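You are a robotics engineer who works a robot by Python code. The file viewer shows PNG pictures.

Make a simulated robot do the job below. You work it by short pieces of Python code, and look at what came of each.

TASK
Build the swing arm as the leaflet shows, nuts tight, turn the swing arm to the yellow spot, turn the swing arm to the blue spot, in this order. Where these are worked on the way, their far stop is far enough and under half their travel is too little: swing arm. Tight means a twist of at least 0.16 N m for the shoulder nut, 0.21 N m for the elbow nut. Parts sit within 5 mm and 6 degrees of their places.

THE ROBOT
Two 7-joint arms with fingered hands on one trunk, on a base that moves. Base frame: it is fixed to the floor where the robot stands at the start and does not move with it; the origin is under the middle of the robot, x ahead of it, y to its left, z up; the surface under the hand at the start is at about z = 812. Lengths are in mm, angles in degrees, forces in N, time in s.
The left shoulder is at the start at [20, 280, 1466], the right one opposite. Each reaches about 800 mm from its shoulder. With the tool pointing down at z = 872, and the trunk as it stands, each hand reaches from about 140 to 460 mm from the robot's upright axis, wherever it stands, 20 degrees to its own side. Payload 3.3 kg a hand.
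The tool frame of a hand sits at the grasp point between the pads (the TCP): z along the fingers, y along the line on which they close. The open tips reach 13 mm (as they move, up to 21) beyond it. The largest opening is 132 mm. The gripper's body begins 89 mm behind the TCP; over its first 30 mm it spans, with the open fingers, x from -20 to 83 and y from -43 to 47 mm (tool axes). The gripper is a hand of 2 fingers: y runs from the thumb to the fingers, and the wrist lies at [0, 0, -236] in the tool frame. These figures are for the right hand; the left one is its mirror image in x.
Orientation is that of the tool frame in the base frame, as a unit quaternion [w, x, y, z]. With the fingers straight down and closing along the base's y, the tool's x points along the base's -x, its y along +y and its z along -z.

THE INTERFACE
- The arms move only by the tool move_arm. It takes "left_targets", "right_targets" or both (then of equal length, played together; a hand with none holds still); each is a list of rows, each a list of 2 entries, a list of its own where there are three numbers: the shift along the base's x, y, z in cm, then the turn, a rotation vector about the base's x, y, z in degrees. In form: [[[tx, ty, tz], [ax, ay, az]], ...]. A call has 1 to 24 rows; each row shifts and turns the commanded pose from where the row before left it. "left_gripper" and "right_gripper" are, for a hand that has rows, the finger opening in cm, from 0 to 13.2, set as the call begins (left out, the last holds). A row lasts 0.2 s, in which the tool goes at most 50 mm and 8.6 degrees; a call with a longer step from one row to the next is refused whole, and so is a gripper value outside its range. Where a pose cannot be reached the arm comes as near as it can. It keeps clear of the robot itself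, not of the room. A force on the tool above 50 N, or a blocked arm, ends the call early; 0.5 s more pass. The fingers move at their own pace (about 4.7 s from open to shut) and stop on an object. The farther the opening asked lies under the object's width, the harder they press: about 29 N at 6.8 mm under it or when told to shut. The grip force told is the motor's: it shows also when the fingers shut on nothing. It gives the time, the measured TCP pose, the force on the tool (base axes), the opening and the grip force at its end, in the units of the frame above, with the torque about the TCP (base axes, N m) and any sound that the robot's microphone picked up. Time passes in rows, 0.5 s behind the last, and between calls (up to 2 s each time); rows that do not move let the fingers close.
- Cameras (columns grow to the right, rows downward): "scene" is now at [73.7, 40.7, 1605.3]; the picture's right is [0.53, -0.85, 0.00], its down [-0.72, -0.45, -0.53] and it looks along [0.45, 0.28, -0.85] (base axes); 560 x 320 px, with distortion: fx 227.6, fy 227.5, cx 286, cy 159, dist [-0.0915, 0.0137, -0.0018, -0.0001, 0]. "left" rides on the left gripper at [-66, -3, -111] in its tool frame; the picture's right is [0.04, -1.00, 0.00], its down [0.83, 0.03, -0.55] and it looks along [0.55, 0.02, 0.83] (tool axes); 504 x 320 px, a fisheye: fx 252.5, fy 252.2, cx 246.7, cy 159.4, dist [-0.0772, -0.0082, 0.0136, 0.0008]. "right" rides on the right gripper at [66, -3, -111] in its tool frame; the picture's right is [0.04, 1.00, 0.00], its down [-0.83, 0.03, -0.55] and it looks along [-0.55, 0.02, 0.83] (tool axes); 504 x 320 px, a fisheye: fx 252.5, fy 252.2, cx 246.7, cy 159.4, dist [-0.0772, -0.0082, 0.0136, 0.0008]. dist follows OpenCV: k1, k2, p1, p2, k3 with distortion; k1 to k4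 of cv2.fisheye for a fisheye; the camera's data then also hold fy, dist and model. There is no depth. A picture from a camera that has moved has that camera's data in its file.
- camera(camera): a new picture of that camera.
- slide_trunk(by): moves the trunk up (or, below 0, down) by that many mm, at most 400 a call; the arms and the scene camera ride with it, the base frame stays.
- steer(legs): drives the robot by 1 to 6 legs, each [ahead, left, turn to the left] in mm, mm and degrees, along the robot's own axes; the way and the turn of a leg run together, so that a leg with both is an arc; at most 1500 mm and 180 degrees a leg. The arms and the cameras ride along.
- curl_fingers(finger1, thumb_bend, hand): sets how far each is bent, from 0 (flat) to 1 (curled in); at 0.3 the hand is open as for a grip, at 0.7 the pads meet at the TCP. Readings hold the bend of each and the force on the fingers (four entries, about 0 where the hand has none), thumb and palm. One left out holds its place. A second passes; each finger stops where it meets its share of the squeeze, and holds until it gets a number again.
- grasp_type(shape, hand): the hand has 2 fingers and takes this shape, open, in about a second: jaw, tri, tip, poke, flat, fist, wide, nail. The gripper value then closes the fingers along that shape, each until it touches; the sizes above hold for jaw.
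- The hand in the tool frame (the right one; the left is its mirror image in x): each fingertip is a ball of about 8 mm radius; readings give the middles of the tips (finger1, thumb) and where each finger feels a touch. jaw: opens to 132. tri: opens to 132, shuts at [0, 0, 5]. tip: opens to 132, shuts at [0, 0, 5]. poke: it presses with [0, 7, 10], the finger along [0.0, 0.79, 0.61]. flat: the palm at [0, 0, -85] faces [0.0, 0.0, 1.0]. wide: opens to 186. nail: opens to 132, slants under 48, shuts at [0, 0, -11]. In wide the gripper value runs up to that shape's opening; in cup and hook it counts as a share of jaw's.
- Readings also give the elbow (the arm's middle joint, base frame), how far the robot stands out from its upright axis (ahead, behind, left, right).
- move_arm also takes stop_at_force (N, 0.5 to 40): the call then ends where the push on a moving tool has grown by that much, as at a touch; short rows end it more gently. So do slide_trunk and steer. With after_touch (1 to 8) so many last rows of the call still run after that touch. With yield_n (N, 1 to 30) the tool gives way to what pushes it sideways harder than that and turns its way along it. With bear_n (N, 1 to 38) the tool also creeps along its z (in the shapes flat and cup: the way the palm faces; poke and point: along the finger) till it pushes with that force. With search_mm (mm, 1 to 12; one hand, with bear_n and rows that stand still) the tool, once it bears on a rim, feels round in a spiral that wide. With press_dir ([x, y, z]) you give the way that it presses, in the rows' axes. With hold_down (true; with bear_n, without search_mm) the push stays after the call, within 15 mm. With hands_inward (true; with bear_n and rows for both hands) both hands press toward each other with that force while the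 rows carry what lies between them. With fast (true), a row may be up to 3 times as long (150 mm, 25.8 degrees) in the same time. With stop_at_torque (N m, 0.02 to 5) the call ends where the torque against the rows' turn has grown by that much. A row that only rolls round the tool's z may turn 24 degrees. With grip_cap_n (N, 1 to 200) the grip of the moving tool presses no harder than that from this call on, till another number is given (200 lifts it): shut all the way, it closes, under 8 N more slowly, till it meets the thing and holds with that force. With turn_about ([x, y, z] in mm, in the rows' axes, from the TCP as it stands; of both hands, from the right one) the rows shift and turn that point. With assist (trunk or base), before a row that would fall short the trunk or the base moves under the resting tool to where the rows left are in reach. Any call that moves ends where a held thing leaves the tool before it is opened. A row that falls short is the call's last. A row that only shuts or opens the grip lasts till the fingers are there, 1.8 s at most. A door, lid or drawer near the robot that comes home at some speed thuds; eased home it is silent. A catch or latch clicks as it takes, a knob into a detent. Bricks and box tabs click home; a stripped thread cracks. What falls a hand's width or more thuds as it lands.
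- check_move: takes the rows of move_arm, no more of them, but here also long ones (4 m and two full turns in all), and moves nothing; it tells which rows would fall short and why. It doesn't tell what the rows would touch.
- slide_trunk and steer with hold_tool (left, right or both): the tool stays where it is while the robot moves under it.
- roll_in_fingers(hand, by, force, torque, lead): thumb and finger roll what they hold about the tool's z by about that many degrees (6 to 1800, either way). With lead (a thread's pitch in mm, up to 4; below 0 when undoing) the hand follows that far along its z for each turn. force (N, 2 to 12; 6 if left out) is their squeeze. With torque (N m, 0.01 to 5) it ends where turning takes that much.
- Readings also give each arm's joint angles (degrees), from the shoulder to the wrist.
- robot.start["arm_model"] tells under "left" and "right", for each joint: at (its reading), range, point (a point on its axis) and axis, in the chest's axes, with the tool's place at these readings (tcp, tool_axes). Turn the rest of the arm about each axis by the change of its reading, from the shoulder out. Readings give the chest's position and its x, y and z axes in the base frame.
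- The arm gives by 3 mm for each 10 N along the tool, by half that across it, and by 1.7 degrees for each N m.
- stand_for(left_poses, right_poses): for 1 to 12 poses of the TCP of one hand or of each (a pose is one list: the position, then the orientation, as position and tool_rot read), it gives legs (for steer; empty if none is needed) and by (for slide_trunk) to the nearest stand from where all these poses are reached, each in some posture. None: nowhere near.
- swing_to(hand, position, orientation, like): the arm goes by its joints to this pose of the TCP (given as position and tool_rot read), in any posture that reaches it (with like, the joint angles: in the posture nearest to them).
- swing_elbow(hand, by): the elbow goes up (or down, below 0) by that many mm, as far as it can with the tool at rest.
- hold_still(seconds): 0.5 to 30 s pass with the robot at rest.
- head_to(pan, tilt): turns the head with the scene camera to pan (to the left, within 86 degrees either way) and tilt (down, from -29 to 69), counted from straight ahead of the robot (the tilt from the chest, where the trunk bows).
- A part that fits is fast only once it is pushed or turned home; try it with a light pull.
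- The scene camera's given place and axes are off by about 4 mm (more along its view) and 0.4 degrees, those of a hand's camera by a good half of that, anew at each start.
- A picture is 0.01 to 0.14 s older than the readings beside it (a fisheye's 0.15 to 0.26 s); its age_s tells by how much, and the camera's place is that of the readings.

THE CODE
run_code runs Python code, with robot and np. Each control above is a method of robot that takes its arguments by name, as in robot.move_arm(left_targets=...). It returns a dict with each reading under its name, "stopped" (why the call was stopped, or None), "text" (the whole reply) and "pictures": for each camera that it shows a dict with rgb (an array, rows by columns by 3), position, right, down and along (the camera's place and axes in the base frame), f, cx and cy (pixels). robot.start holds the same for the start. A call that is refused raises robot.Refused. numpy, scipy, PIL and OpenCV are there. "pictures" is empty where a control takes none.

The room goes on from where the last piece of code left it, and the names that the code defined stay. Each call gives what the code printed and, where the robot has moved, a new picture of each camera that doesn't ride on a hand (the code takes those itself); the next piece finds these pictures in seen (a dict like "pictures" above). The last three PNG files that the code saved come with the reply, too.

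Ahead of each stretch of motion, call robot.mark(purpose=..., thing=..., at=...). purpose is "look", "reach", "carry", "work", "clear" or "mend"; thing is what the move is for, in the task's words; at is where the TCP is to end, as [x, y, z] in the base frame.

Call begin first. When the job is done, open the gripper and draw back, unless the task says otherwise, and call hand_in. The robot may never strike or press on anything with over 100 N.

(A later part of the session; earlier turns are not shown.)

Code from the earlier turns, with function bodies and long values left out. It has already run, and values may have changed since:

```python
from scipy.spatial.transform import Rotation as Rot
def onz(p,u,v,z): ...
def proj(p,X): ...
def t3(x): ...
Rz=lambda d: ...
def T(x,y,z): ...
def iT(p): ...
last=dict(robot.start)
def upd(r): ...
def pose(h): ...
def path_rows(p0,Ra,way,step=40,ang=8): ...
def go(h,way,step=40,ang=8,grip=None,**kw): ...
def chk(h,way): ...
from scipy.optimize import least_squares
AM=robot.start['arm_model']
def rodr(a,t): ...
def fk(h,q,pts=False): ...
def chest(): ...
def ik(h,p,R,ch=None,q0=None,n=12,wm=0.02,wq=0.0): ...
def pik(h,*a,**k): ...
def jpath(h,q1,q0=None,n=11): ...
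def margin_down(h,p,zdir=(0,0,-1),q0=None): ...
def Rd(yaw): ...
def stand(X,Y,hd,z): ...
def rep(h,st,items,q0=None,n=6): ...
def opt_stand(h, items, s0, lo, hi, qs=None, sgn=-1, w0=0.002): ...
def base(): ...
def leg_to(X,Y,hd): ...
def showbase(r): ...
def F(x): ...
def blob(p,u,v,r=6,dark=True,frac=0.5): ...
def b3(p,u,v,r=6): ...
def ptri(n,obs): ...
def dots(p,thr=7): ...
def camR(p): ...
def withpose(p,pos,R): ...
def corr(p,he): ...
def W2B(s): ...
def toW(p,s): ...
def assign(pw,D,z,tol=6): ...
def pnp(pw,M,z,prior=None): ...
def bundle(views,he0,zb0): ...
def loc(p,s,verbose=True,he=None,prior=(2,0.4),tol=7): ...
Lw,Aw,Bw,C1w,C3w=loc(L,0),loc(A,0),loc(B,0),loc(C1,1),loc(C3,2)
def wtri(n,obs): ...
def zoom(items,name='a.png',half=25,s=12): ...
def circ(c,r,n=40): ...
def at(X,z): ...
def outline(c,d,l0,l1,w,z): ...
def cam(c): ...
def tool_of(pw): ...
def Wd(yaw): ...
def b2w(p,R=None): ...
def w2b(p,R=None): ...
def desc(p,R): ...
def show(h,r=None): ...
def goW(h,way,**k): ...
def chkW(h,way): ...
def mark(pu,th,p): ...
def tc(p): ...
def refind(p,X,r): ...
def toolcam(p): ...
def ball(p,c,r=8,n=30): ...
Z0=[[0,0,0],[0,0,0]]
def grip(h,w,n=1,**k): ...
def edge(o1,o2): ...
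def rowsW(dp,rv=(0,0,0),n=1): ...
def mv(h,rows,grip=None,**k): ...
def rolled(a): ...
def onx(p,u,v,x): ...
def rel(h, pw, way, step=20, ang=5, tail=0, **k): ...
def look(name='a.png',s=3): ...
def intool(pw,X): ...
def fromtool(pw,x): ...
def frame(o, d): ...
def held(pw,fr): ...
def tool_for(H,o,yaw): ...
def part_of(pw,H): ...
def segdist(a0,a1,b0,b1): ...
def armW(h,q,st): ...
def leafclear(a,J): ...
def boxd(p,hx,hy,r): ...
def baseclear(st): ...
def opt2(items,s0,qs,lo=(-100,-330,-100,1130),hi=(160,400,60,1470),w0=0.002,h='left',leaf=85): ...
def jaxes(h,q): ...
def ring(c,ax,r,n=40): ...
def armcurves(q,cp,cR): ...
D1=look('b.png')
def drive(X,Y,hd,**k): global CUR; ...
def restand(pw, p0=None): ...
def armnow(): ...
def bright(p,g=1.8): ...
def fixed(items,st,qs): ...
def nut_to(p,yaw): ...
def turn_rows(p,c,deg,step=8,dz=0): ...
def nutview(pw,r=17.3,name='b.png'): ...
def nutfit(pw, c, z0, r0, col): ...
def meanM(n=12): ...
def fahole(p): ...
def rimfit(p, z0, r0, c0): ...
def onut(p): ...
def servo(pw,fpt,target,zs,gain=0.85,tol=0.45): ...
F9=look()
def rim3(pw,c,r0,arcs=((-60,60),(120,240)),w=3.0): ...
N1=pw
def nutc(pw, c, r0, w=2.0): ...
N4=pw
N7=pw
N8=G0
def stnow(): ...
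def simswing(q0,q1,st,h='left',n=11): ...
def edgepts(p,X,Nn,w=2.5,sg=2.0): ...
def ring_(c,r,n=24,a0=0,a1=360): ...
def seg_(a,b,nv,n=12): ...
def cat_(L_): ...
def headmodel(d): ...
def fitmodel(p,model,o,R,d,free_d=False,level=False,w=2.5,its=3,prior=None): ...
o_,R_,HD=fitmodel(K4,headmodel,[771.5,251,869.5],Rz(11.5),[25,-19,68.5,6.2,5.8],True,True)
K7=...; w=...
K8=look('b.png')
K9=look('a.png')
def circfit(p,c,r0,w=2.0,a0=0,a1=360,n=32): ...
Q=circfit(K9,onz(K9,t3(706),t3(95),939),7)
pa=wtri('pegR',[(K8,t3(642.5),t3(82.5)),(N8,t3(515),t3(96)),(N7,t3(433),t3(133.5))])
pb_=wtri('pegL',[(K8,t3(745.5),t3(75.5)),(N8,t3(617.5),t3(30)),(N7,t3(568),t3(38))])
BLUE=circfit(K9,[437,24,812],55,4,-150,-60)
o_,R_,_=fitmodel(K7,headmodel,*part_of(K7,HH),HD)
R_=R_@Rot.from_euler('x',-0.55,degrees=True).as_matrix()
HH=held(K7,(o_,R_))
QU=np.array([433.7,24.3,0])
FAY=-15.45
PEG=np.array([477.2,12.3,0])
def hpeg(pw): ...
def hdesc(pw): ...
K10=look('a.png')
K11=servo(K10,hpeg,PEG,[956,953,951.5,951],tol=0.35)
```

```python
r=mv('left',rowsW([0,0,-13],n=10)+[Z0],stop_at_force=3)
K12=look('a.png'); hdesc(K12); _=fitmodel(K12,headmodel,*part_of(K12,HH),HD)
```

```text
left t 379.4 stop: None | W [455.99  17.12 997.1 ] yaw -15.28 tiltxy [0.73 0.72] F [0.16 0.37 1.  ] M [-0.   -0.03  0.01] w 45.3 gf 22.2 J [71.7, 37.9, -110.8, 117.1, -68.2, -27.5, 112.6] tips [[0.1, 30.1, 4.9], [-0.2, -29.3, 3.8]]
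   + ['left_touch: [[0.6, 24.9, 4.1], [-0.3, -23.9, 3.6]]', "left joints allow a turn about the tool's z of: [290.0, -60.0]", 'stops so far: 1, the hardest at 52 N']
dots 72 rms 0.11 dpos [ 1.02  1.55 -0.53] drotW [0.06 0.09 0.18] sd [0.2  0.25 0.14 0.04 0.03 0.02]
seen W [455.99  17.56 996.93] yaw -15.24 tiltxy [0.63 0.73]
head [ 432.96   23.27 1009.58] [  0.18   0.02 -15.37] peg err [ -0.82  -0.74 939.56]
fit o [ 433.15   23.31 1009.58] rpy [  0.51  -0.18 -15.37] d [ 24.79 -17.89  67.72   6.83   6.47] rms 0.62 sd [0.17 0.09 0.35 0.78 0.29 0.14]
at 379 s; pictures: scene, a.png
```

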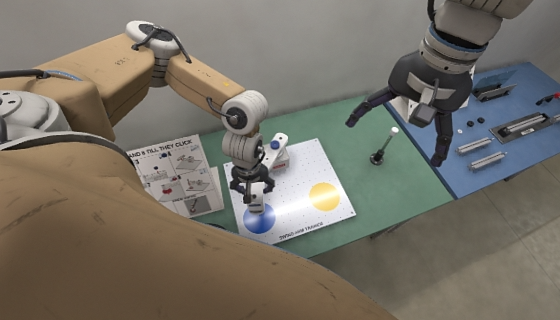

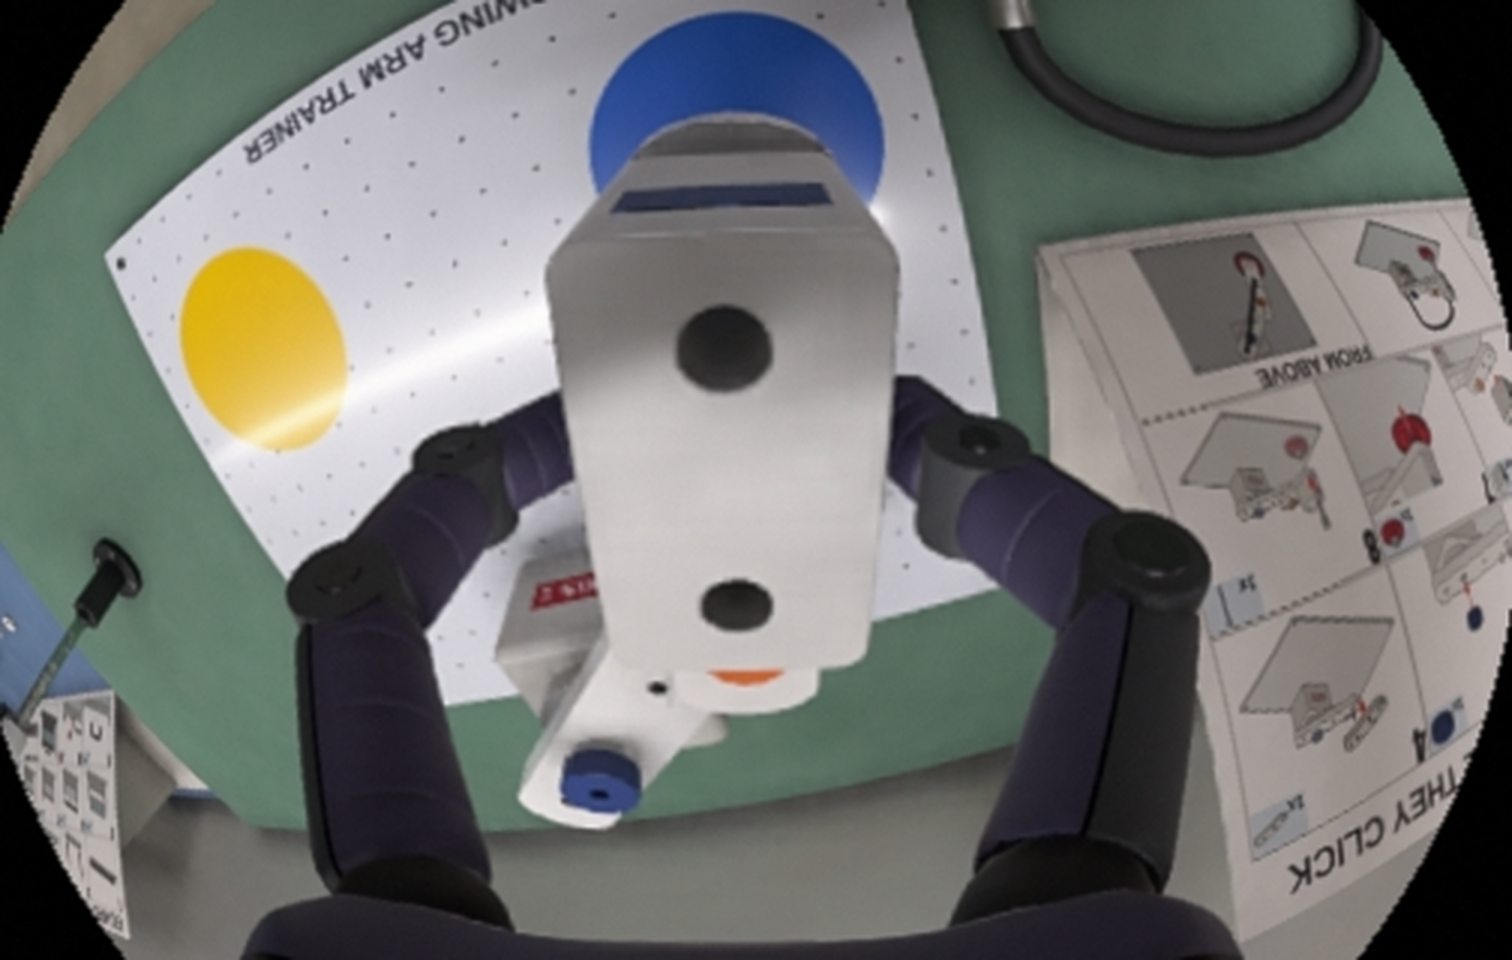

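```python
mark('work','head',[456,17.6,995])
r=mv('left',rowsW([0,0,-6],n=8)+[Z0]*2,stop_at_force=16)
K13=look('a.png'); hdesc(K13); _=fitmodel(K13,headmodel,*part_of(K13,HH),HD)
```

```text
left t 381.9 stop: stopped in row 10 (left hand): the force on the tool changed by as much as was asked; the commanded pose now lies on the row's line, as far along as the tool got | W [455.53  15.25 995.2 ] yaw -14.93 tiltxy [0.4  0.47] F [-1.15  1.14  4.8 ] M [ 0.01 -0.    0.07] w 45.7 gf 21.9 J [71.2, 38.3, -110.6, 116.8, -67.5, -27.7, 111.8] tips [[-0.4, 29.3, 3.8], [-0.2, -29.3, 3.8]]
   + ['left_mean force: [-2.18, 0.42, 15.52]', 'left_touch: [[-0.2, 25.4, 4.0], [0.2, -24.6, 3.4]]', 'right_mean force: [0.53, -0.22, 0.19]', "left joints allow a turn about the tool's z of: [290.0, -60.0]", 'heard: snap', 'stops so far: 1, the hardest at 52 N', "stopped in row 10 (left hand): the force on the tool changed by as much as was asked; the commanded pose now lies on the row's line, as far along as the tool got"]
dots 71 rms 0.12 dpos [ 1.34  0.87 -0.02] drotW [-0.07  0.32  0.02] sd [0.2  0.27 0.13 0.05 0.03 0.02]
seen W [455.6   16.95 994.87] yaw -15.02 tiltxy [0.27 0.35]
head [ 432.63   22.66 1007.63] [ -0.29   0.27 -15.15] peg err [ -1.54  -1.66 937.42]
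fit o [ 432.56   22.75 1008.12] rpy [  0.08  -0.25 -14.96] d [ 24.79 -17.89  67.72   6.83   6.47] rms 0.50 sd [0.13 0.08 0.28 0.54 0.25 0.1 ]
at 382 s; pictures: scene, a.png
```

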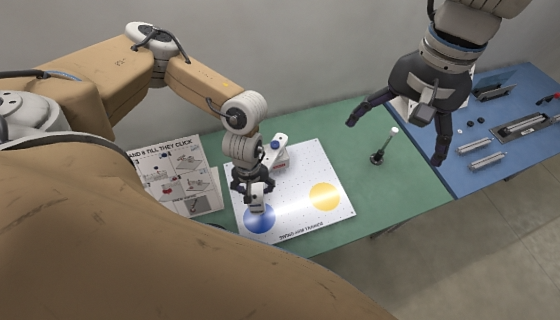

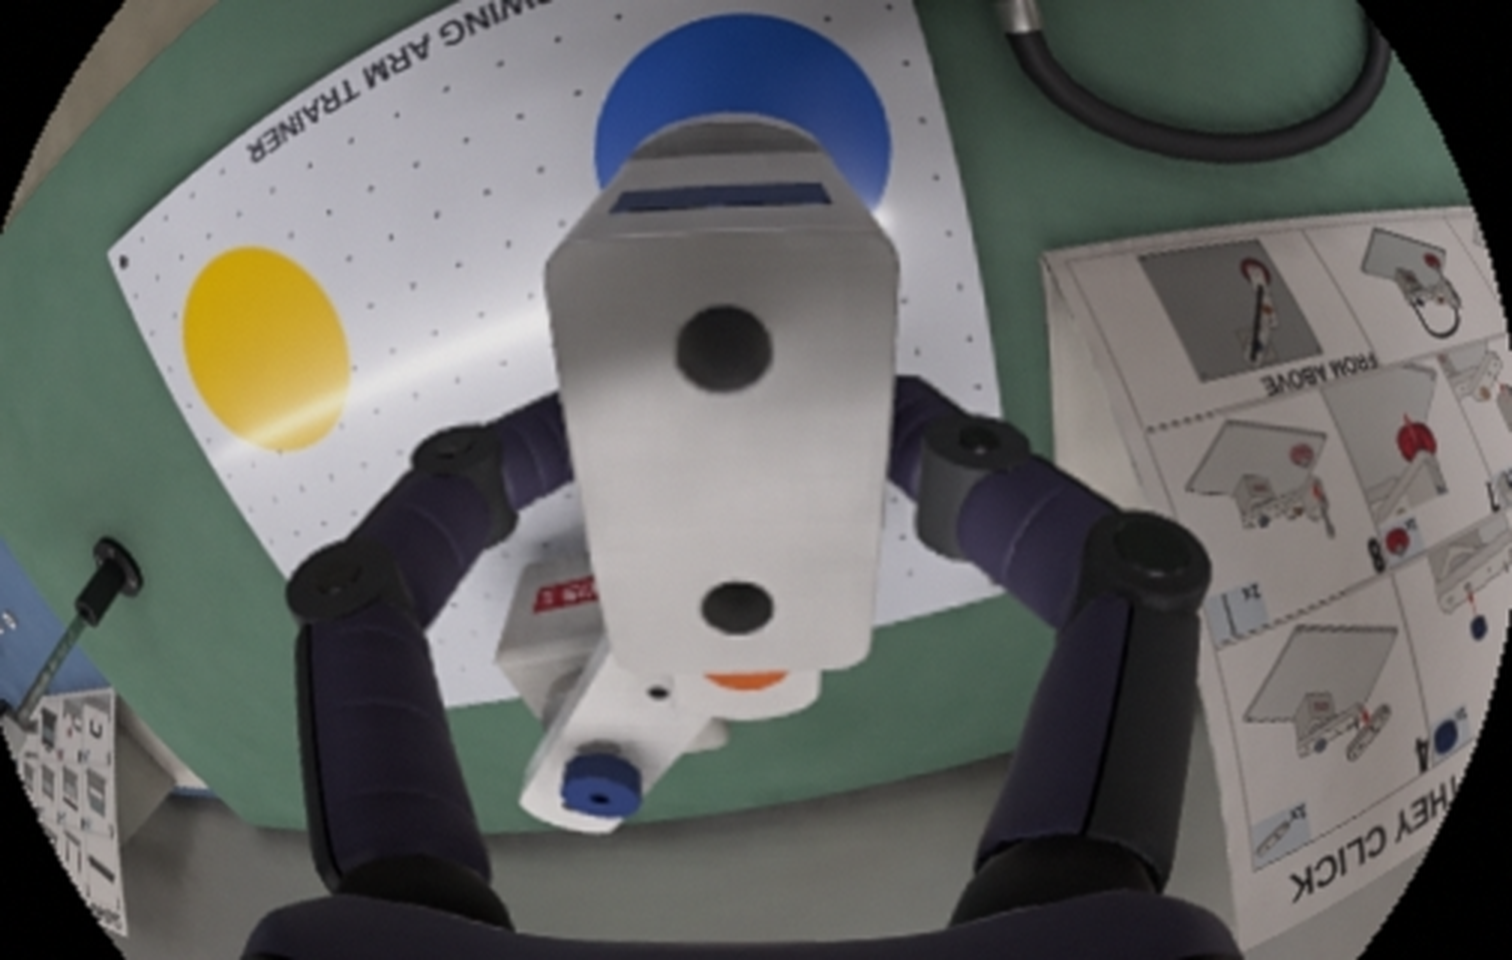

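```python
r=mv('left',rowsW([0,0,3],n=4)+[Z0]*3)
K14=look('a.png'); hdesc(K14); _=fitmodel(K14,headmodel,*part_of(K14,HH),HD)
```

```text
left t 383.4 stop: None | W [455.66  14.54 996.8 ] yaw -14.93 tiltxy [0.51 0.43] F [ 0.87 -0.26 -3.4 ] M [-0.09  0.03  0.04] w 45.4 gf 21.9 J [71.3, 38.3, -110.5, 117.3, -67.9, -27.8, 112.4] tips [[-0.7, 30.2, 4.6], [-0.2, -29.3, 3.8]]
   + ['left_mean force: [0.28, 0.04, -3.03]', 'left_touch: [[0.0, 26.4, 4.3], [-0.3, -24.4, 4.4]]', 'right_mean force: [0.41, 0.19, -0.1]', "left joints allow a turn about the tool's z of: [290.0, -60.0]", 'stops so far: 1, the hardest at 52 N']
dots 70 rms 0.12 dpos [ 0.65  3.17 -1.01] drotW [-0.02  0.05  0.15] sd [0.2  0.29 0.14 0.05 0.03 0.02]
seen W [455.96  16.75 996.47] yaw -15.03 tiltxy [0.43 0.29]
head [ 432.95   22.47 1009.16] [ -0.3    0.1  -15.17] peg err [ -1.03  -1.92 939.09]
fit o [ 433.21   22.46 1009.11] rpy [ -0.34   0.14 -14.87] d [ 24.79 -17.89  67.72   6.83   6.47] rms 0.52 sd [0.14 0.09 0.29 0.62 0.25 0.12]
at 383 s; pictures: scene, a.png
```

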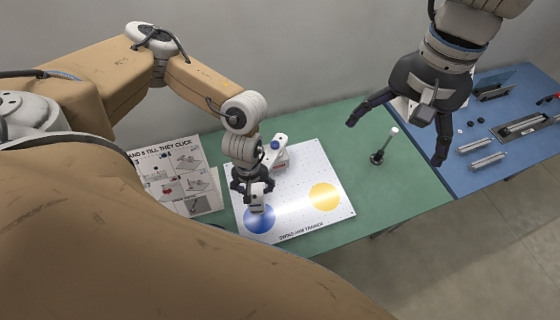

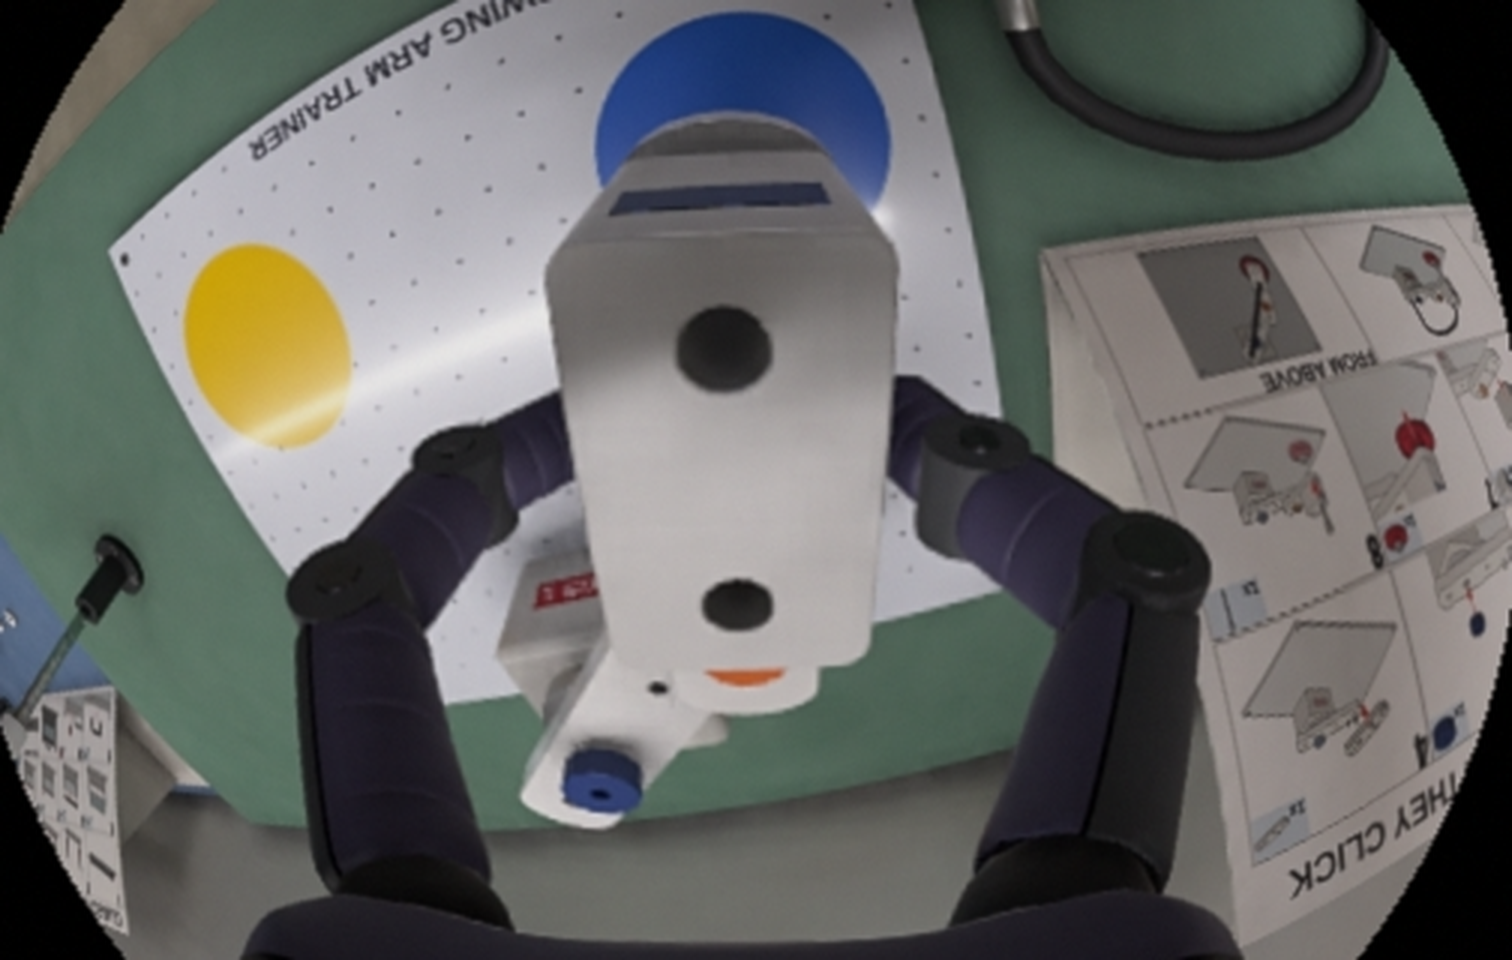

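```python
ft=np.array([369,490,840.]); rd=np.array([520,-505,990.])
def who(X):
    for k,v in list(globals().items()):
        if isinstance(v,dict) and 'rgb' in v and 'M' in v and k not in('pt','pw'):
            d=np.array(X)-v['position']
            if d@v['along']>0.2*np.linalg.norm(d):
                u=proj(v,X)[0]
                if 3<u[0]<501 and 3<u[1]<317 and np.hypot(u[0]-247,u[1]-160)<255: print(k,u.round(),round(np.linalg.norm(d)),end=' | ')
    print()
who(ft); who(rd)
zoom([(Lw,175,107),(F9,20,180)],'a.png',30,12)
```

```text
Lw [173. 109.] 551 | D22 [ 43. 252.] 722 | D23 [ 44. 254.] 722 | D24 [ 44. 256.] 722 | D25 [ 63. 270.] 727 | F9 [  9. 188.] 597 | 
C18 [ 49. 294.] 500 | C19 [ 43. 303.] 498 | C20 [ 41. 309.] 495 | D1 [ 44. 285.] 504 | E4 [ 90. 312.] 580 | N4 [ 29. 287.] 545 | N5 [ 56. 306.] 552 | N7 [ 58. 307.] 553 | N8 [ 62. 287.] 560 | K9 [  5. 226.] 572 | K10 [  8. 239.] 575 |
at 383 s; pictures: a.png
```

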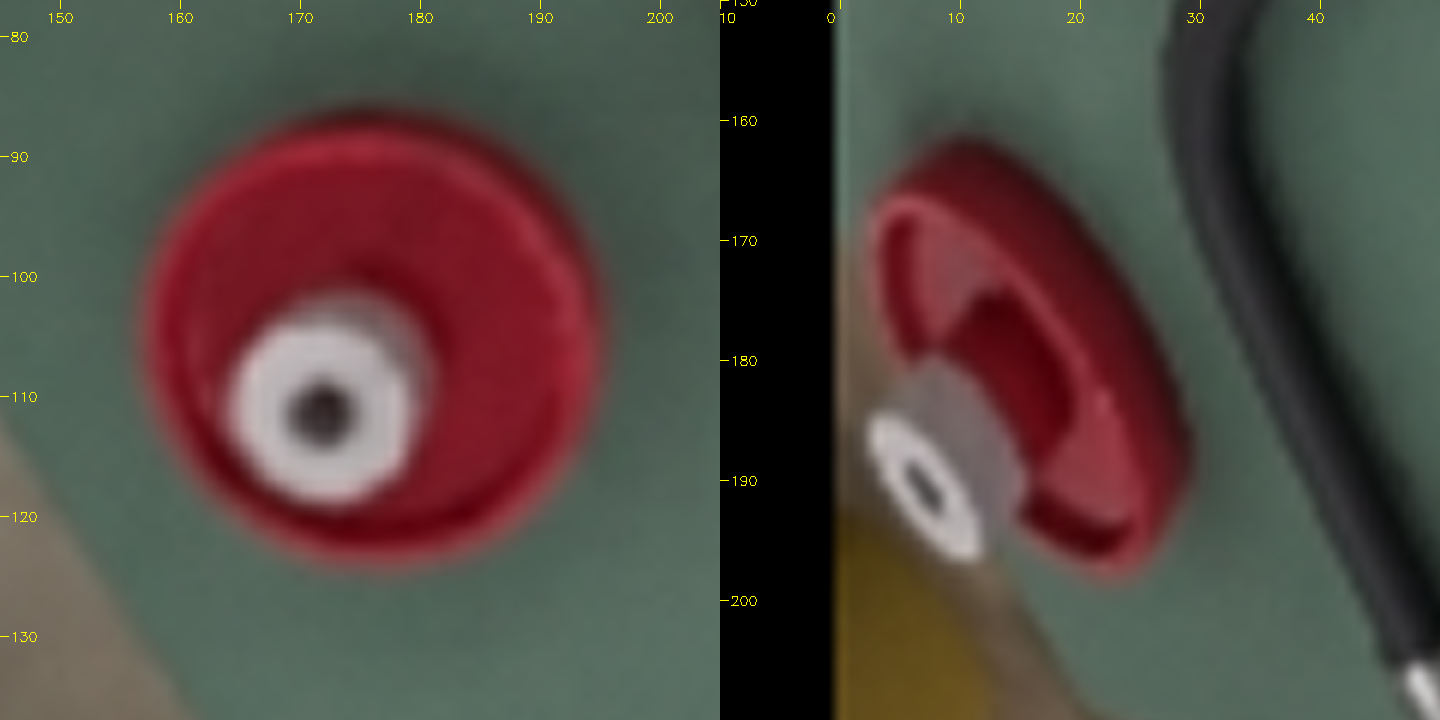

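```python
ft=wtri('socket',[(Lw,171.9,111.4),(F9,7.1,190.6)])
print(circfit(Lw,ft,16,3))
cs=[circ(ft,16),circ(ft-[0,0,16],16),circ(at(ft,818),45),circ(at(ft,800),45),circ(at(ft,806),16)]
zoom([(Lw,175,107,cs),(F9,20,180,cs)],'a.png',30,12)
zoom([(N8,70,262),(D1,55,270),(N4,42,256)],'b.png',48,5)
def Wt(az,pitch,roll=0):
    # tool z toward azimuth az, pitched down; camera on top
    z=np.array([np.cos(np.radians(az))*np.cos(np.radians(pitch)),np.sin(np.radians(az))*np.cos(np.radians(pitch)),-np.sin(np.radians(pitch))])
    x=np.array([0,0,-1.]); x-=z*(x@z); x/=np.linalg.norm(x); return np.c_[x,np.cross(z,x),z]@Rz(roll)
print(Wt(0,30))
```

```text
socket [367.8  491.65 847.79] [0.1, 0.1]
(array([368.09, 492.15, 847.79]), np.float64(17.17), np.float64(0.35))
[[-0.5   0.    0.87]
 [ 0.    1.    0.  ]
 [-0.87  0.   -0.5 ]]
at 383 s; pictures: a.png, b.png
```

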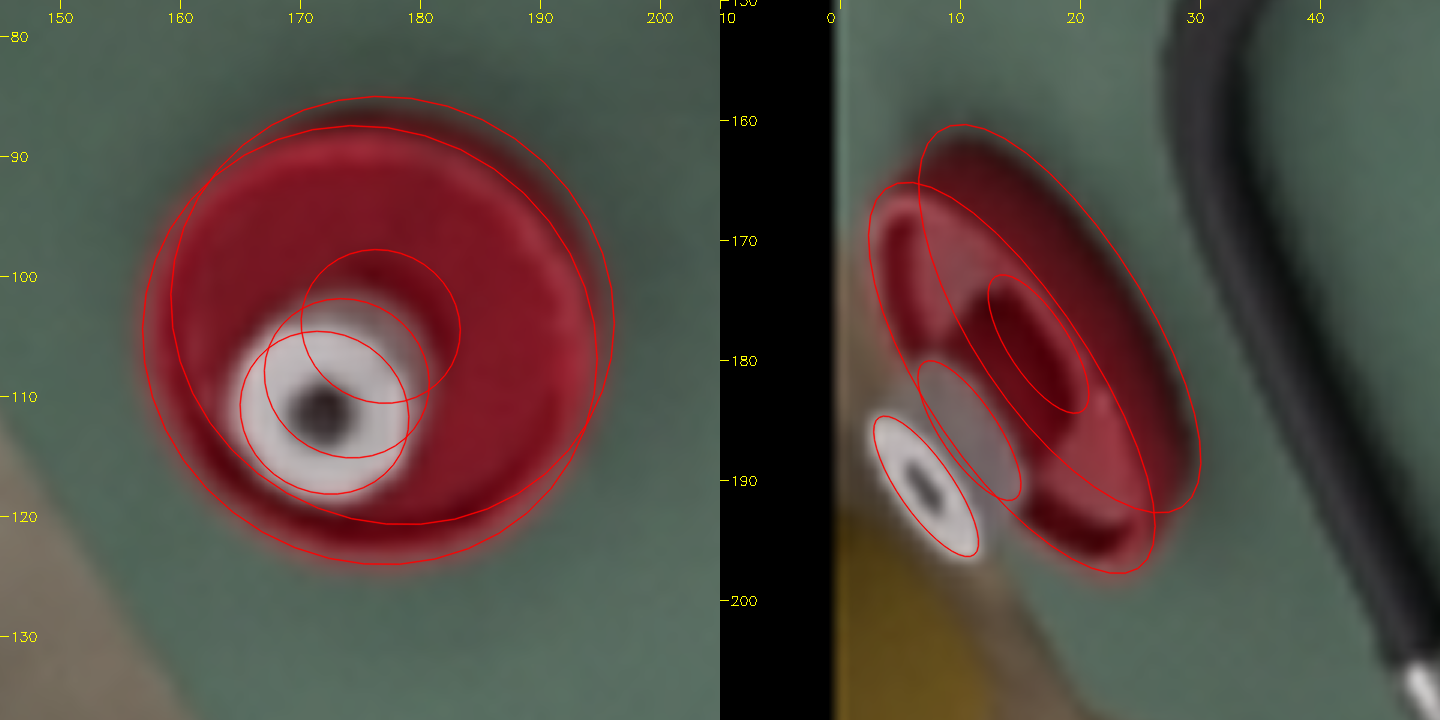

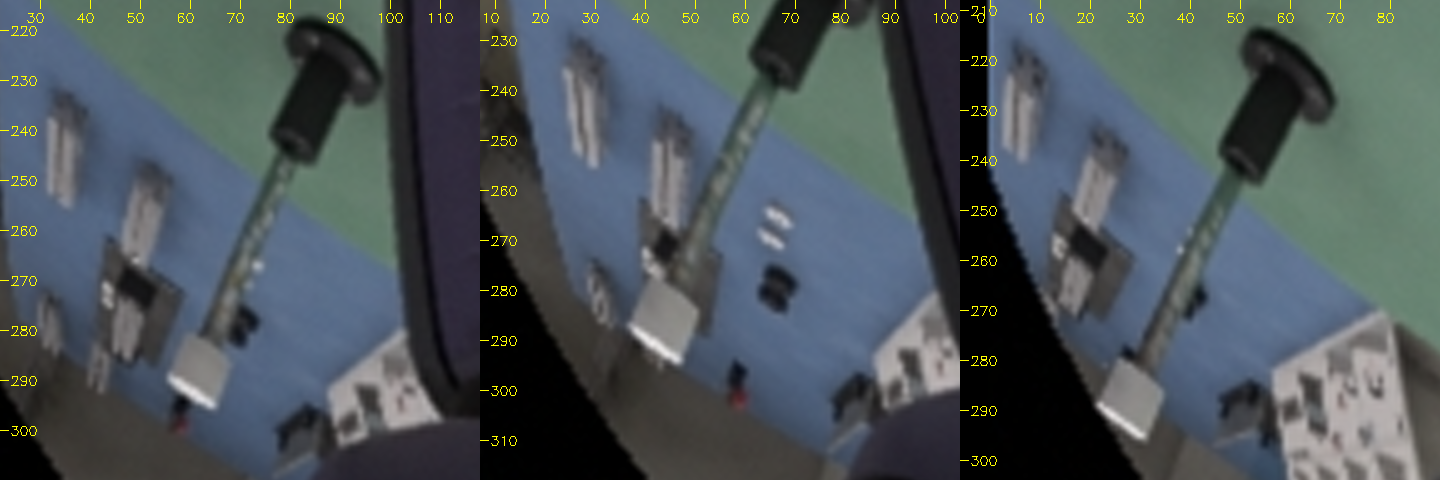

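```python
for p_,(u,v) in [(N8,(60.3,292.3)),(D1,(42.5,291)),(N4,(26.6,292.2))]: print(proj(p_,[520,-505,1000]),u,v)
kt=wtri('knob top',[(N8,60.3,292.3),(D1,42.5,291),(N4,26.6,292.2)])
ht=wtri('holder top',[(N8,80.3,243.3),(D1,65.5,236),(N4,50.2,241.2)])
st=stnow(); print(st)
q=last['left_joint angles']
for z in (1380,1470):
  for az,pt_ in [(-90,25),(-60,25),(-30,25),(0,25)]:
    print(z,az,end=' '); fixed([('fplace',np.array([433,22.5,853]),Wt(az,pt_))],st[:3]+(z,),[[20,30,-60,110,-20,-40,20]])
```

```text
[[ 60.83 291.16]] 60.3 292.3
[[ 42.19 289.18]] 42.5 291
[[ 26.89 291.3 ]] 26.6 292.2
knob top [ 520.61 -519.85 1000.4 ] [0.5, 0.3, 0.2]
holder top [ 519.84 -508.35  860.84] [0.5, 0.4, 0.8]
(np.float64(95.63859335615093), np.float64(49.64385414372083), np.float64(-51.05675450461698), 1466.6)
1380 -90 stand [  96.   50.  -51. 1380.] cost 2.35 [162.  20.]
  fplace [-17.  49. -60.  86.  27.  21. 121.] err 0.0 m 49 elbow [ 450.  376. 1177.] j5 [ 420.  288. 1000.] leaf [242. 230. 252. 256.]
1380 -60 stand [  96.   50.  -51. 1380.] cost 2.37 [162.  20.]
  fplace [-30.  29. -50.  89.  45.   8. 115.] err 0.0 m 36 elbow [ 344.  378. 1142.] j5 [292. 257. 991.] leaf [331. 331. 354. 323.]
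1380 -30 stand [  96.   50.  -51. 1380.] cost 2.64 [162.  20.]
  fplace [-32.  -0. -37.  81.  57.  10. 108.] err 0.0 m 23 elbow [ 223.  305. 1122.] j5 [195. 156. 993.] leaf [431. 444. 428. 351.]
1380 0 stand [  96.   50.  -51. 1380.] cost 97.00 [162.  20.]
  fplace [  27.    7. -117.   73.   -0. -115. -114.] err 12.4 m 0 elbow [ 409.  123. 1117.] j5 [278.  47. 986.] leaf [256. 256. 400. 371.]
1470 -90 stand [  96.   50.  -51. 1470.] cost 2.35 [162.  20.]
  fplace [-13.  28. -44.  50.   6.  42. 108.] err 0.0 m 48 elbow [ 391.  316. 1207.] j5 [ 418.  265. 1016.] leaf [307. 250. 250. 256.]
1470 -60 stand [  96.   50.  -51. 1470.] cost 2.37 [162.  20.]
  fplace [-21.  12. -39.  52.  36.  30. 120.] err 0.0 m 35 elbow [ 304.  303. 1194.] j5 [ 289.  236. 1006.] leaf [381. 368. 354. 323.]
1470 -30 stand [  96.   50.  -51. 1470.] cost 3.98 [162.  20.]
  fplace [-16. -13. -18.  35.  50.  35. 122.] err 0.1 m 10 elbow [ 232.  202. 1193.] j5 [ 204.  130. 1009.] leaf [447. 443. 428. 351.]
1470 0 stand [  96.   50.  -51. 1470.] cost 4.10 [162.  20.]
  fplace [  14.  -12. -119.   22.    2.  -88. -112.] err 0.3 m 11 elbow [ 292.  117. 1196.] j5 [ 245.   49. 1014.] leaf [390. 390. 427. 369.]
at 383 s; pictures: none, as the robot has not moved
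```

```python
CL=(np.array([284,391,808.5]),np.c_[Rz(-88.5)[:,0],Rz(1.5)[:,0],[0,0,1.]])
def cfin(tail,az,z): u=Rz(az)[:,0]; v=np.array([0,0,1.]); return (np.array(at(tail,z),float),np.c_[u,v,np.cross(u,v)])
CF=cfin([671.8,-132.7],143.3,903)
def cgrip(beta,u=100,v=184):
    b=np.radians(beta); z=np.array([-np.sin(b),0,-np.cos(b)]); x=np.array([np.cos(b),0,-np.sin(b)]); R=np.c_[x,np.cross(z,x),z]
    return np.array([u,v,0.])-5*z,R
def ctool(C_,g): return C_[0]+C_[1]@g[0],C_[1]@g[1]
def fx(items,st,qs,h='left'): e=np.ones(4)*0.01; return opt2(items,st,qs,lo=np.array(st)-e,hi=np.array(st)+e,h=h)
g=cgrip(42)
print(ctool(CL,g),ctool(CF,g))
for s_ in [(105,-30,0),(100,-30,-8)]:
    for z in (1300,1400):
        fx([('cpick',)+ctool(CL,g),('cplace',)+ctool(CF,g),('fpick',np.array([368,492,841.]),Wt(45,25)),('fplace',np.array([433,22.5,853]),Wt(-45,25))],s_+(z,),[[40,10,-90,70,0,-40,-150],[50,20,-60,60,-20,40,90],[10,30,-20,90,0,0,90],[10,30,-60,90,0,0,90]])
    for z in (1400,1470):
        fx([('rpick',np.array([520,-515,992.]),Wd(150)),('rup',np.array([433,22.5,1210.]),Wd(225)),('rin',np.array([433,22.5,1025.]),Wd(225))],s_+(z,),[last['right_joint angles']]*3,'right')
```

```text
(array([470.64, 292.51, 812.22]), array([[ 0.02, -1.  , -0.02],
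       [-0.74, -0.03,  0.67],
       [-0.67,  0.  , -0.74]])) (array([ 591.16,  -67.96, 1087.  ]), array([[-1.  ,  0.  ,  0.09],
       [-0.09,  0.  , -1.  ],
       [ 0.  , -1.  ,  0.  ]]))
stand [ 105.  -30.    0. 1300.] cost 14.34 [257.  45.]
  cpick [  28.   14.  -52.   72.   -3. -109. -137.] err 0.1 m 6 elbow [ 270.  297. 1055.] j5 [ 424.  183. 1001.] leaf [394. 246. 201. 201.]
  cplace [ 58.  -1.  -3.  15. -84.   5. 164.] err 0.6 m 0 elbow [ 384.  242. 1174.] j5 [ 566.  238. 1092.] leaf [298.  99.  92.  88.]
  fpick [-34.  15.  -5. 103.  46. -19. 115.] err 0.0 m 32 elbow [ -11.  320. 1051.] j5 [161. 298. 951.] leaf [590. 516. 466. 401.]
  fplace [  7.  35. -70. 103.  17. -15. 115.] err 0.0 m 41 elbow [ 160.  392. 1051.] j5 [238. 228. 967.] leaf [506. 435. 396. 338.]
stand [ 105.  -30.   -0. 1400.] cost 144.18 [257.  45.]
  cpick [  34.    0.  -58.   29.   -5.  -81. -129.] err 0.0 m 23 elbow [ 295.  226. 1167.] j5 [ 430.  167. 1033.] leaf [381. 233. 201. 201.]
  cplace [ 56.  -1. -47.  11. -64.  46. 172.] err 8.8 m 0 elbow [ 374.  223. 1257.] j5 [ 544.  214. 1152.] leaf [345. 145. 120. 113.]
  fpick [-21.  12. -10.  69.  45.  -3. 130.] err 0.0 m 35 elbow [  45.  304. 1125.] j5 [169. 296. 968.] leaf [612. 504. 466. 401.]
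  fplace [  2.  22. -61.  73.  10.   6. 110.] err 0.0 m 45 elbow [ 144.  332. 1123.] j5 [237. 215. 989.] leaf [523. 432. 396. 338.]
stand [ 105.  -30.    0. 1400.] cost 28.38 [257.  45.]
  rpick [  89.   48. -121.   64.  -61.   13.   50.] err 0.0 m 23 elbow [ 335. -512. 1384.] j5 [ 515. -500. 1297.] leaf [770. 693. 687. 667.]
  rup [ 125.  -23. -111.   72.  -65.   41.   53.] err 0.6 m 0 elbow [ 336. -176. 1542.] j5 [ 386.   13. 1499.] leaf [655. 526. 457. 341.]
  rin [  84.  -23. -101.   58.  -78.   -0.   37.] err 1.9 m 0 elbow [ 376. -174. 1368.] j5 [ 431.   15. 1332.] leaf [518. 371. 323. 260.]
stand [ 105.  -30.    0. 1470.] cost 46.54 [257.  45.]
  rpick [  75.   42. -115.   49.  -56.   13.   44.] err 0.0 m 28 elbow [ 345. -488. 1399.] j5 [ 516. -500. 1297.] leaf [773. 692. 687. 667.]
  rup [ 110.  -23. -108.   71.  -71.   26.   50.] err 0.7 m 0 elbow [ 365. -175. 1553.] j5 [ 401.   17. 1510.] leaf [649. 527. 457. 341.]
  rin [ 64. -23. -84.  42. -80. -27.  16.] err 3.3 m 0 elbow [ 353. -173. 1361.] j5 [ 456.   -6. 1324.] leaf [527. 358. 327. 262.]
stand [ 100.  -30.   -8. 1300.] cost 146.17 [278.  39.]
  cpick [  20.   21.  -45.   82.   -1. -113. -136.] err 0.2 m 2 elbow [ 280.  313. 1047.] j5 [426. 185. 997.] leaf [384. 245. 201. 201.]
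  cplace [ 48.   7.  -2.  35. -84.  10. 172.] err 9.6 m 0 elbow [ 390.  244. 1129.] j5 [ 583.  236. 1077.] leaf [279.  80.  75.  73.]
  fpick [-41.  12.   0. 104.  48. -16. 119.] err 0.0 m 25 elbow [  -2.  324. 1068.] j5 [161. 299. 954.] leaf [560. 515. 466. 401.]
  fplace [ -0.  38. -68. 107.  25. -15. 113.] err 0.0 m 37 elbow [ 186.  399. 1057.] j5 [238. 228. 967.] leaf [480. 436. 396. 338.]
stand [ 100.  -30.   -8. 1400.] cost 9.24 [278.  39.]
  cpick [ 32.  11. -53.  39. -39. -84. -96.] err 0.0 m 31 elbow [ 325.  250. 1164.] j5 [ 466.  181. 1040.] leaf [351. 196. 196. 201.]
  cplace [ 54.   7. -45.  14. -67.  49. 170.] err 0.9 m 2 elbow [ 402.  226. 1247.] j5 [ 571.  214. 1141.] leaf [316. 117.  96.  92.]
  fpick [-27.  10.  -3.  71.  46.  -1. 133.] err 0.0 m 33 elbow [  55.  304. 1133.] j5 [170. 295. 970.] leaf [593. 503. 466. 401.]
  fplace [ -2.  25. -62.  77.  20.   5. 114.] err 0.0 m 48 elbow [ 172.  343. 1128.] j5 [236. 216. 988.] leaf [497. 432. 396. 338.]
stand [ 100.  -30.   -8. 1400.] cost 552.48 [278.  39.]
  rpick [  85.   26. -124.   36.  -63.   25.   41.] err 0.0 m 21 elbow [ 329. -454. 1362.] j5 [ 514. -485. 1292.] leaf [739. 678. 678. 667.]
  rup [ 122.  -23. -105.   71.  -65.   35.   47.] err 10.5 m 0 elbow [ 315. -206. 1531.] j5 [ 379.  -19. 1501.] leaf [673. 540. 471. 351.]
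  rin [ 78. -23. -92.  58. -79. -11.  26.] err 12.0 m 0 elbow [ 344. -209. 1347.] j5 [ 428.  -28. 1329.] leaf [546. 387. 345. 274.]
stand [ 100.  -30.   -8. 1470.] cost 624.56 [278.  39.]
  rpick [  73.   17. -141.   20.  -46.   40.   50.] err 0.6 m 6 elbow [ 330. -415. 1368.] j5 [ 502. -471. 1282.] leaf [710. 665. 665. 667.]
  rup [105. -23. -99.  69. -75.  17.  41.] err 10.9 m 0 elbow [ 343. -210. 1532.] j5 [ 399.  -19. 1512.] leaf [661. 539. 471. 351.]
  rin [ 57. -23. -74.  45. -77. -40.   3.] err 12.7 m 0 elbow [ 315. -206. 1340.] j5 [ 442.  -54. 1312.] leaf [558. 380. 350. 277.]
at 383 s; pictures: none, as the robot has not moved
```

```python
for beta in (35,42,48):
    g=cgrip(beta); print(beta)
    opt2([('cpick',)+ctool(CL,g),('cplace',)+ctool(CF,g)],(100,-30,-20,1400),[[32,11,-53,39,-39,-84,-96],[54,7,-45,30,-60,49,150]],leaf=110)
    opt2([('cplace',)+ctool(CF,g)],(100,-30,-30,1400),[[54,7,-45,30,-60,49,150]],leaf=110)
g=cgrip(30); g=(g[0],g[1]@Rz(180)); print('flipped')
opt2([('cpick',)+ctool(CL,g),('cplace',)+ctool(CF,g)],(100,-30,-20,1400),[[32,11,-53,39,-39,-84,84],[54,7,-45,30,-60,49,-20]],leaf=110)
print('rod')
x=opt2([('rpick',np.array([520,-515,992.]),Wd(150)),('rup',np.array([433,22.5,1210.]),Wd(225)),('rin',np.array([433,22.5,1025.]),Wd(225))],(100,-30,15,1460),[[75,42,-115,49,-56,13,44],[110,-20,-108,71,-71,26,50],[64,-20,-84,42,-80,-27,16]],h='right')
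x=opt2([('rpick',np.array([520,-515,992.]),Wd(-60)),('rup',np.array([433,22.5,1210.]),Wd(-15)),('rin',np.array([433,22.5,1025.]),Wd(-15))],(50,-330,-45,1460),[[75,0,-115,49,-56,13,44],[110,80,-108,100,-71,26,50],[64,80,-84,100,-60,-27,16]])
```

```text
35
stand [  94. -192.  -53. 1470.] cost 70.34 [189.  22.]
  cpick [-14.  50. -70.  49. -27. -24. -43.] err 0.0 m 47 elbow [ 468.  115. 1267.] j5 [ 495.  136. 1070.] leaf [278. 164. 164. 196.]
  cplace [-29.  53.  -2.  46. -61.  88. 163.] err 3.2 m 9 elbow [ 477.  146. 1303.] j5 [ 612.  171. 1158.] leaf [299. 103.  74.  73.]
stand [  93. -197.  -51. 1470.] cost 70.31 [179.  22.]
  cplace [-22.  55.  -9.  44. -61.  88. 163.] err 3.1 m 9 elbow [ 475.  145. 1301.] j5 [ 612.  170. 1158.] leaf [298. 103.  74.  73.]
42
stand [  74.   14.  -30. 1470.] cost 13.96 [255.  45.]
  cpick [  19.   12.  -39.   29.   -2.  -75. -119.] err 0.0 m 27 elbow [ 344.  227. 1205.] j5 [ 441.  166. 1042.] leaf [347. 221. 201. 201.]
  cplace [ 33.  21. -15.  24. -68.  39. 160.] err 1.3 m 12 elbow [ 421.  247. 1256.] j5 [ 575.  223. 1130.] leaf [306. 107.  97.  93.]
stand [  93.  194.  -41. 1462.] cost 13.42 [87. 22.]
  cplace [ 25.   4.  16.  38. -60.  11. 155.] err 1.4 m 17 elbow [ 418.  313. 1214.] j5 [ 564.  237. 1100.] leaf [286. 104.  97.  93.]
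48
stand [ -92.    3.  -33. 1333.] cost 0.57 [351. 210.]
  cpick [  36.   22.  -32.   30.  -12.  -89. -129.] err 0.0 m 26 elbow [ 277.  210. 1126.] j5 [ 430.  152. 1012.] leaf [389. 236. 209. 209.]
  cplace [ 60.   8. 113.  29. -47. -89. 103.] err 0.0 m 26 elbow [ 310.  151. 1183.] j5 [ 476.  152. 1071.] leaf [368. 184. 118. 110.]
stand [  55.  248.  -52. 1470.] cost 0.54 [69. 61.]
  cplace [ 27.   4.  33.  32. -58.   8. 146.] err 0.0 m 26 elbow [ 404.  310. 1225.] j5 [ 536.  234. 1095.] leaf [304. 129. 118. 110.]
flipped
stand [  86.  -79.  -24. 1432.] cost 136.22 [230.  37.]
  cpick [  2.  32. -21.  66. -37. -75.  77.] err 0.0 m 40 elbow [ 306.  285. 1182.] j5 [ 457.  224. 1067.] leaf [376. 205. 193. 193.]
  cplace [ 43.  39. -95.  45.  44.  64.  83.] err 4.2 m 40 elbow [ 429.  249. 1254.] j5 [ 549.  204. 1100.] leaf [299. 117.  57.  57.]
rod
stand [  64.  -13.   28. 1470.] cost 0.54 [188.  55.]
  rpick [ 46.  88. -95.  74. -41.  10.  50.] err 0.0 m 43 elbow [ 375. -497. 1440.] j5 [ 516. -503. 1298.] leaf [718. 696. 687. 667.]
  rup [ 120.   12. -121.  111.  -58.   20.   80.] err 0.0 m 26 elbow [ 458. -164. 1603.] j5 [ 413.    9. 1513.] leaf [648. 525. 457. 340.]
  rin [  86.   10. -121.   92.  -59.   -5.   65.] err 0.0 m 25 elbow [ 480. -141. 1436.] j5 [ 439.   25. 1332.] leaf [496. 363. 320. 257.]
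stand [ -23. -330.  -50. 1470.] cost 3.64 [151. 139.]
  rpick [  75.    7. -129.   25.  -55.   28.   22.] err 0.1 m 18 elbow [ 388. -368. 1378.] j5 [ 487. -519. 1291.] leaf [648. 653. 686. 667.]
  rup [ 56. 139. -79. 125. -65.  13.  27.] err 0.1 m 8 elbow [ 258.   96. 1590.] j5 [ 422.   10. 1515.] leaf [654. 523. 457. 340.]
  rin [ -1. 107. -88. 111.  -1.  -3.  36.] err 0.0 m 33 elbow [ 421.   17. 1531.] j5 [ 436.   25. 1332.] leaf [536. 365. 320. 257.]
at 383 s; pictures: none, as the robot has not moved
```

```python
def opt3(items,s0,qs,lo=(-100,-330,-100,1130),hi=(160,400,60,1470),w0=0.002,leaf=85):
    n=len(items); s0=np.array(s0,float); RG=[AM[it[0]]['rg'] for it in items]
    def f(v):
        st=v[:4]; lc,cc=baseclear(st); e=[w0*(st-s0)*[1,1,5,1],[max(0,45-lc),max(0,25-cc)]]
        for i,(h,nm,p,R) in enumerate(items):
            q=v[4+7*i:11+7*i]; a,B_,J=armW(h,q,st); m=np.minimum(q-RG[i][:,0],RG[i][:,1]-q)
            e+=[a-p,np.degrees(Rot.from_matrix(B_@R.T).as_rotvec())*3,4*np.exp(-m/12),0.2*np.maximum(0,leaf-leafclear(a,J))]
        return np.concatenate(e)
    v0=np.concatenate([np.clip(s0,np.array(lo)+1e-4,np.array(hi)-1e-4)]+[np.array(q,float) for q in qs])
    r=least_squares(f,v0,bounds=(np.concatenate([lo]+[g_[:,0] for g_ in RG]),np.concatenate([hi]+[g_[:,1] for g_ in RG])),max_nfev=200,x_scale=np.concatenate([[5,5,1,5],np.ones(7*n)]))
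    print('stand',r.x[:4].round(),'cost %.2f'%r.cost,np.round(baseclear(r.x[:4])))
    for i,(h,nm,p,R) in enumerate(items):
        q=r.x[4+7*i:11+7*i]; a,B_,J=armW(h,q,r.x[:4]); print(' ',nm,q.round(),'err %.1f'%np.linalg.norm(a-p),'m %.0f'%np.min(np.minimum(q-RG[i][:,0],RG[i][:,1]-q)),'elbow',J[3].round(),'j5',J[4].round(),'leaf',leafclear(a,J).round())
    return r.x
its=[('right','rpick',np.array([520,-515,992.]),Wd(150)),('right','rup',np.array([433,22.5,1210.]),Wd(225)),('right','rin',np.array([433,22.5,1025.]),Wd(225)),('left','fpick',np.array([368,492,842.]),Wt(25,27)),('left','fplace',np.array([433,22.5,854]),Wt(-55,27))]
x=opt3(its,(90,20,22,1400),[[46,80,-95,74,-41,10,50],[120,12,-121,111,-58,20,80],[86,10,-121,92,-59,-5,65],[0,12,-10,69,20,-3,110],[20,10,-61,73,10,6,110]])
print(desc(*b2w(*pose('right'))))
```

```text
stand [ 100.   11.   21. 1357.] cost 0.60 [152.  25.]
  rpick [-14. 109. -32.  91. -43.  17.  57.] err 0.0 m 38 elbow [ 359. -494. 1427.] j5 [ 511. -496. 1296.] leaf [654. 690. 687. 667.]
  rup [ 139.    8. -116.  110.  -56.   39.   79.] err 0.0 m 28 elbow [ 410. -190. 1569.] j5 [ 396.   -3. 1501.] leaf [635. 527. 457. 340.]
  rin [ 107.    5. -120.  109.  -58.    8.   78.] err 0.0 m 26 elbow [ 481. -146. 1432.] j5 [ 425.   17. 1332.] leaf [495. 373. 320. 257.]
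  fpick [-10.  26. -28.  81.  22.  -9. 121.] err 0.0 m 49 elbow [ -47.  376. 1091.] j5 [114. 380. 973.] leaf [699. 559. 503. 412.]
  fplace [ 30.  10. -85.  65.  -7.   5. 121.] err 0.0 m 33 elbow [ 146.  349. 1108.] j5 [275. 243. 998.] leaf [520. 393. 364. 326.]
W [ 318.38 -216.73 1322.7 ] yaw 128.92 tiltxy [-0.09  0.07]
at 383 s; pictures: none, as the robot has not moved
```

```python
mark('clear','head',[456,17,1045])
r=mv('left',rowsW([0,0,-0.8])+[Z0]*2,grip=7.0)
if r['left_width']>62:
    r=mv('left',rowsW([0,0,50],n=3)+[Z0])
    K15=look('a.png'); o_,R_,_=fitmodel(K15,headmodel,[433,22.5,1008.6],Rz(-15),HD,level=True); restand(K15)
    QU=np.array(at(o_,0.))
```

```text
left t 385.0 stop: None | W [456.28  14.72 997.2 ] yaw -15.05 tiltxy [0.55 0.54] F [ 1.08 -0.02 -0.7 ] M [-0.01  0.01 -0.01] w 69.2 gf 0.0 J [71.3, 38.1, -110.4, 116.8, -67.9, -27.6, 112.1] tips [[-0.6, 43.4, 5.2], [0.6, -44.0, 3.4]]
   + ['left_mean force: [0.04, 0.32, -0.06]', 'right_mean force: [0.18, -0.14, -0.51]', "left joints allow a turn about the tool's z of: [290.0, -60.0]", 'stops so far: 1, the hardest at 52 N']
left t 386.2 stop: None | W [ 456.37   15.44 1047.4 ] yaw -15.05 tiltxy [0.55 0.54] F [ 0.57 -0.46  0.4 ] M [ 0.02 -0.02  0.01] w 69.2 gf 0.0 J [81.5, 38.5, -112.1, 126.6, -72.1, -21.6, 122.0] tips [[-0.6, 43.4, 5.2], [0.6, -44.0, 3.4]]
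   + ["left joints allow a turn about the tool's z of: [290.0, -50.0]", 'stops so far: 1, the hardest at 52 N']
dots 86 rms 0.14 dpos [-0.32  1.91 -0.59] drotW [-0.22 -0.02  0.01] sd [0.24 0.31 0.14 0.05 0.03 0.02]
seen W [ 454.89   17.25 1046.1 ] yaw -15.14 tiltxy [0.61 0.27]
fit o [ 432.46   23.26 1008.24] rpy [  0.     0.   -15.01] d [ 24.79 -17.89  67.72   6.83   6.47] rms 0.41 sd [  0.1    0.09   0.22 408.02 408.02   0.13]
ST 5 [ 2.5  -3.23  0.25]
at 386 s; pictures: scene, a.png
```

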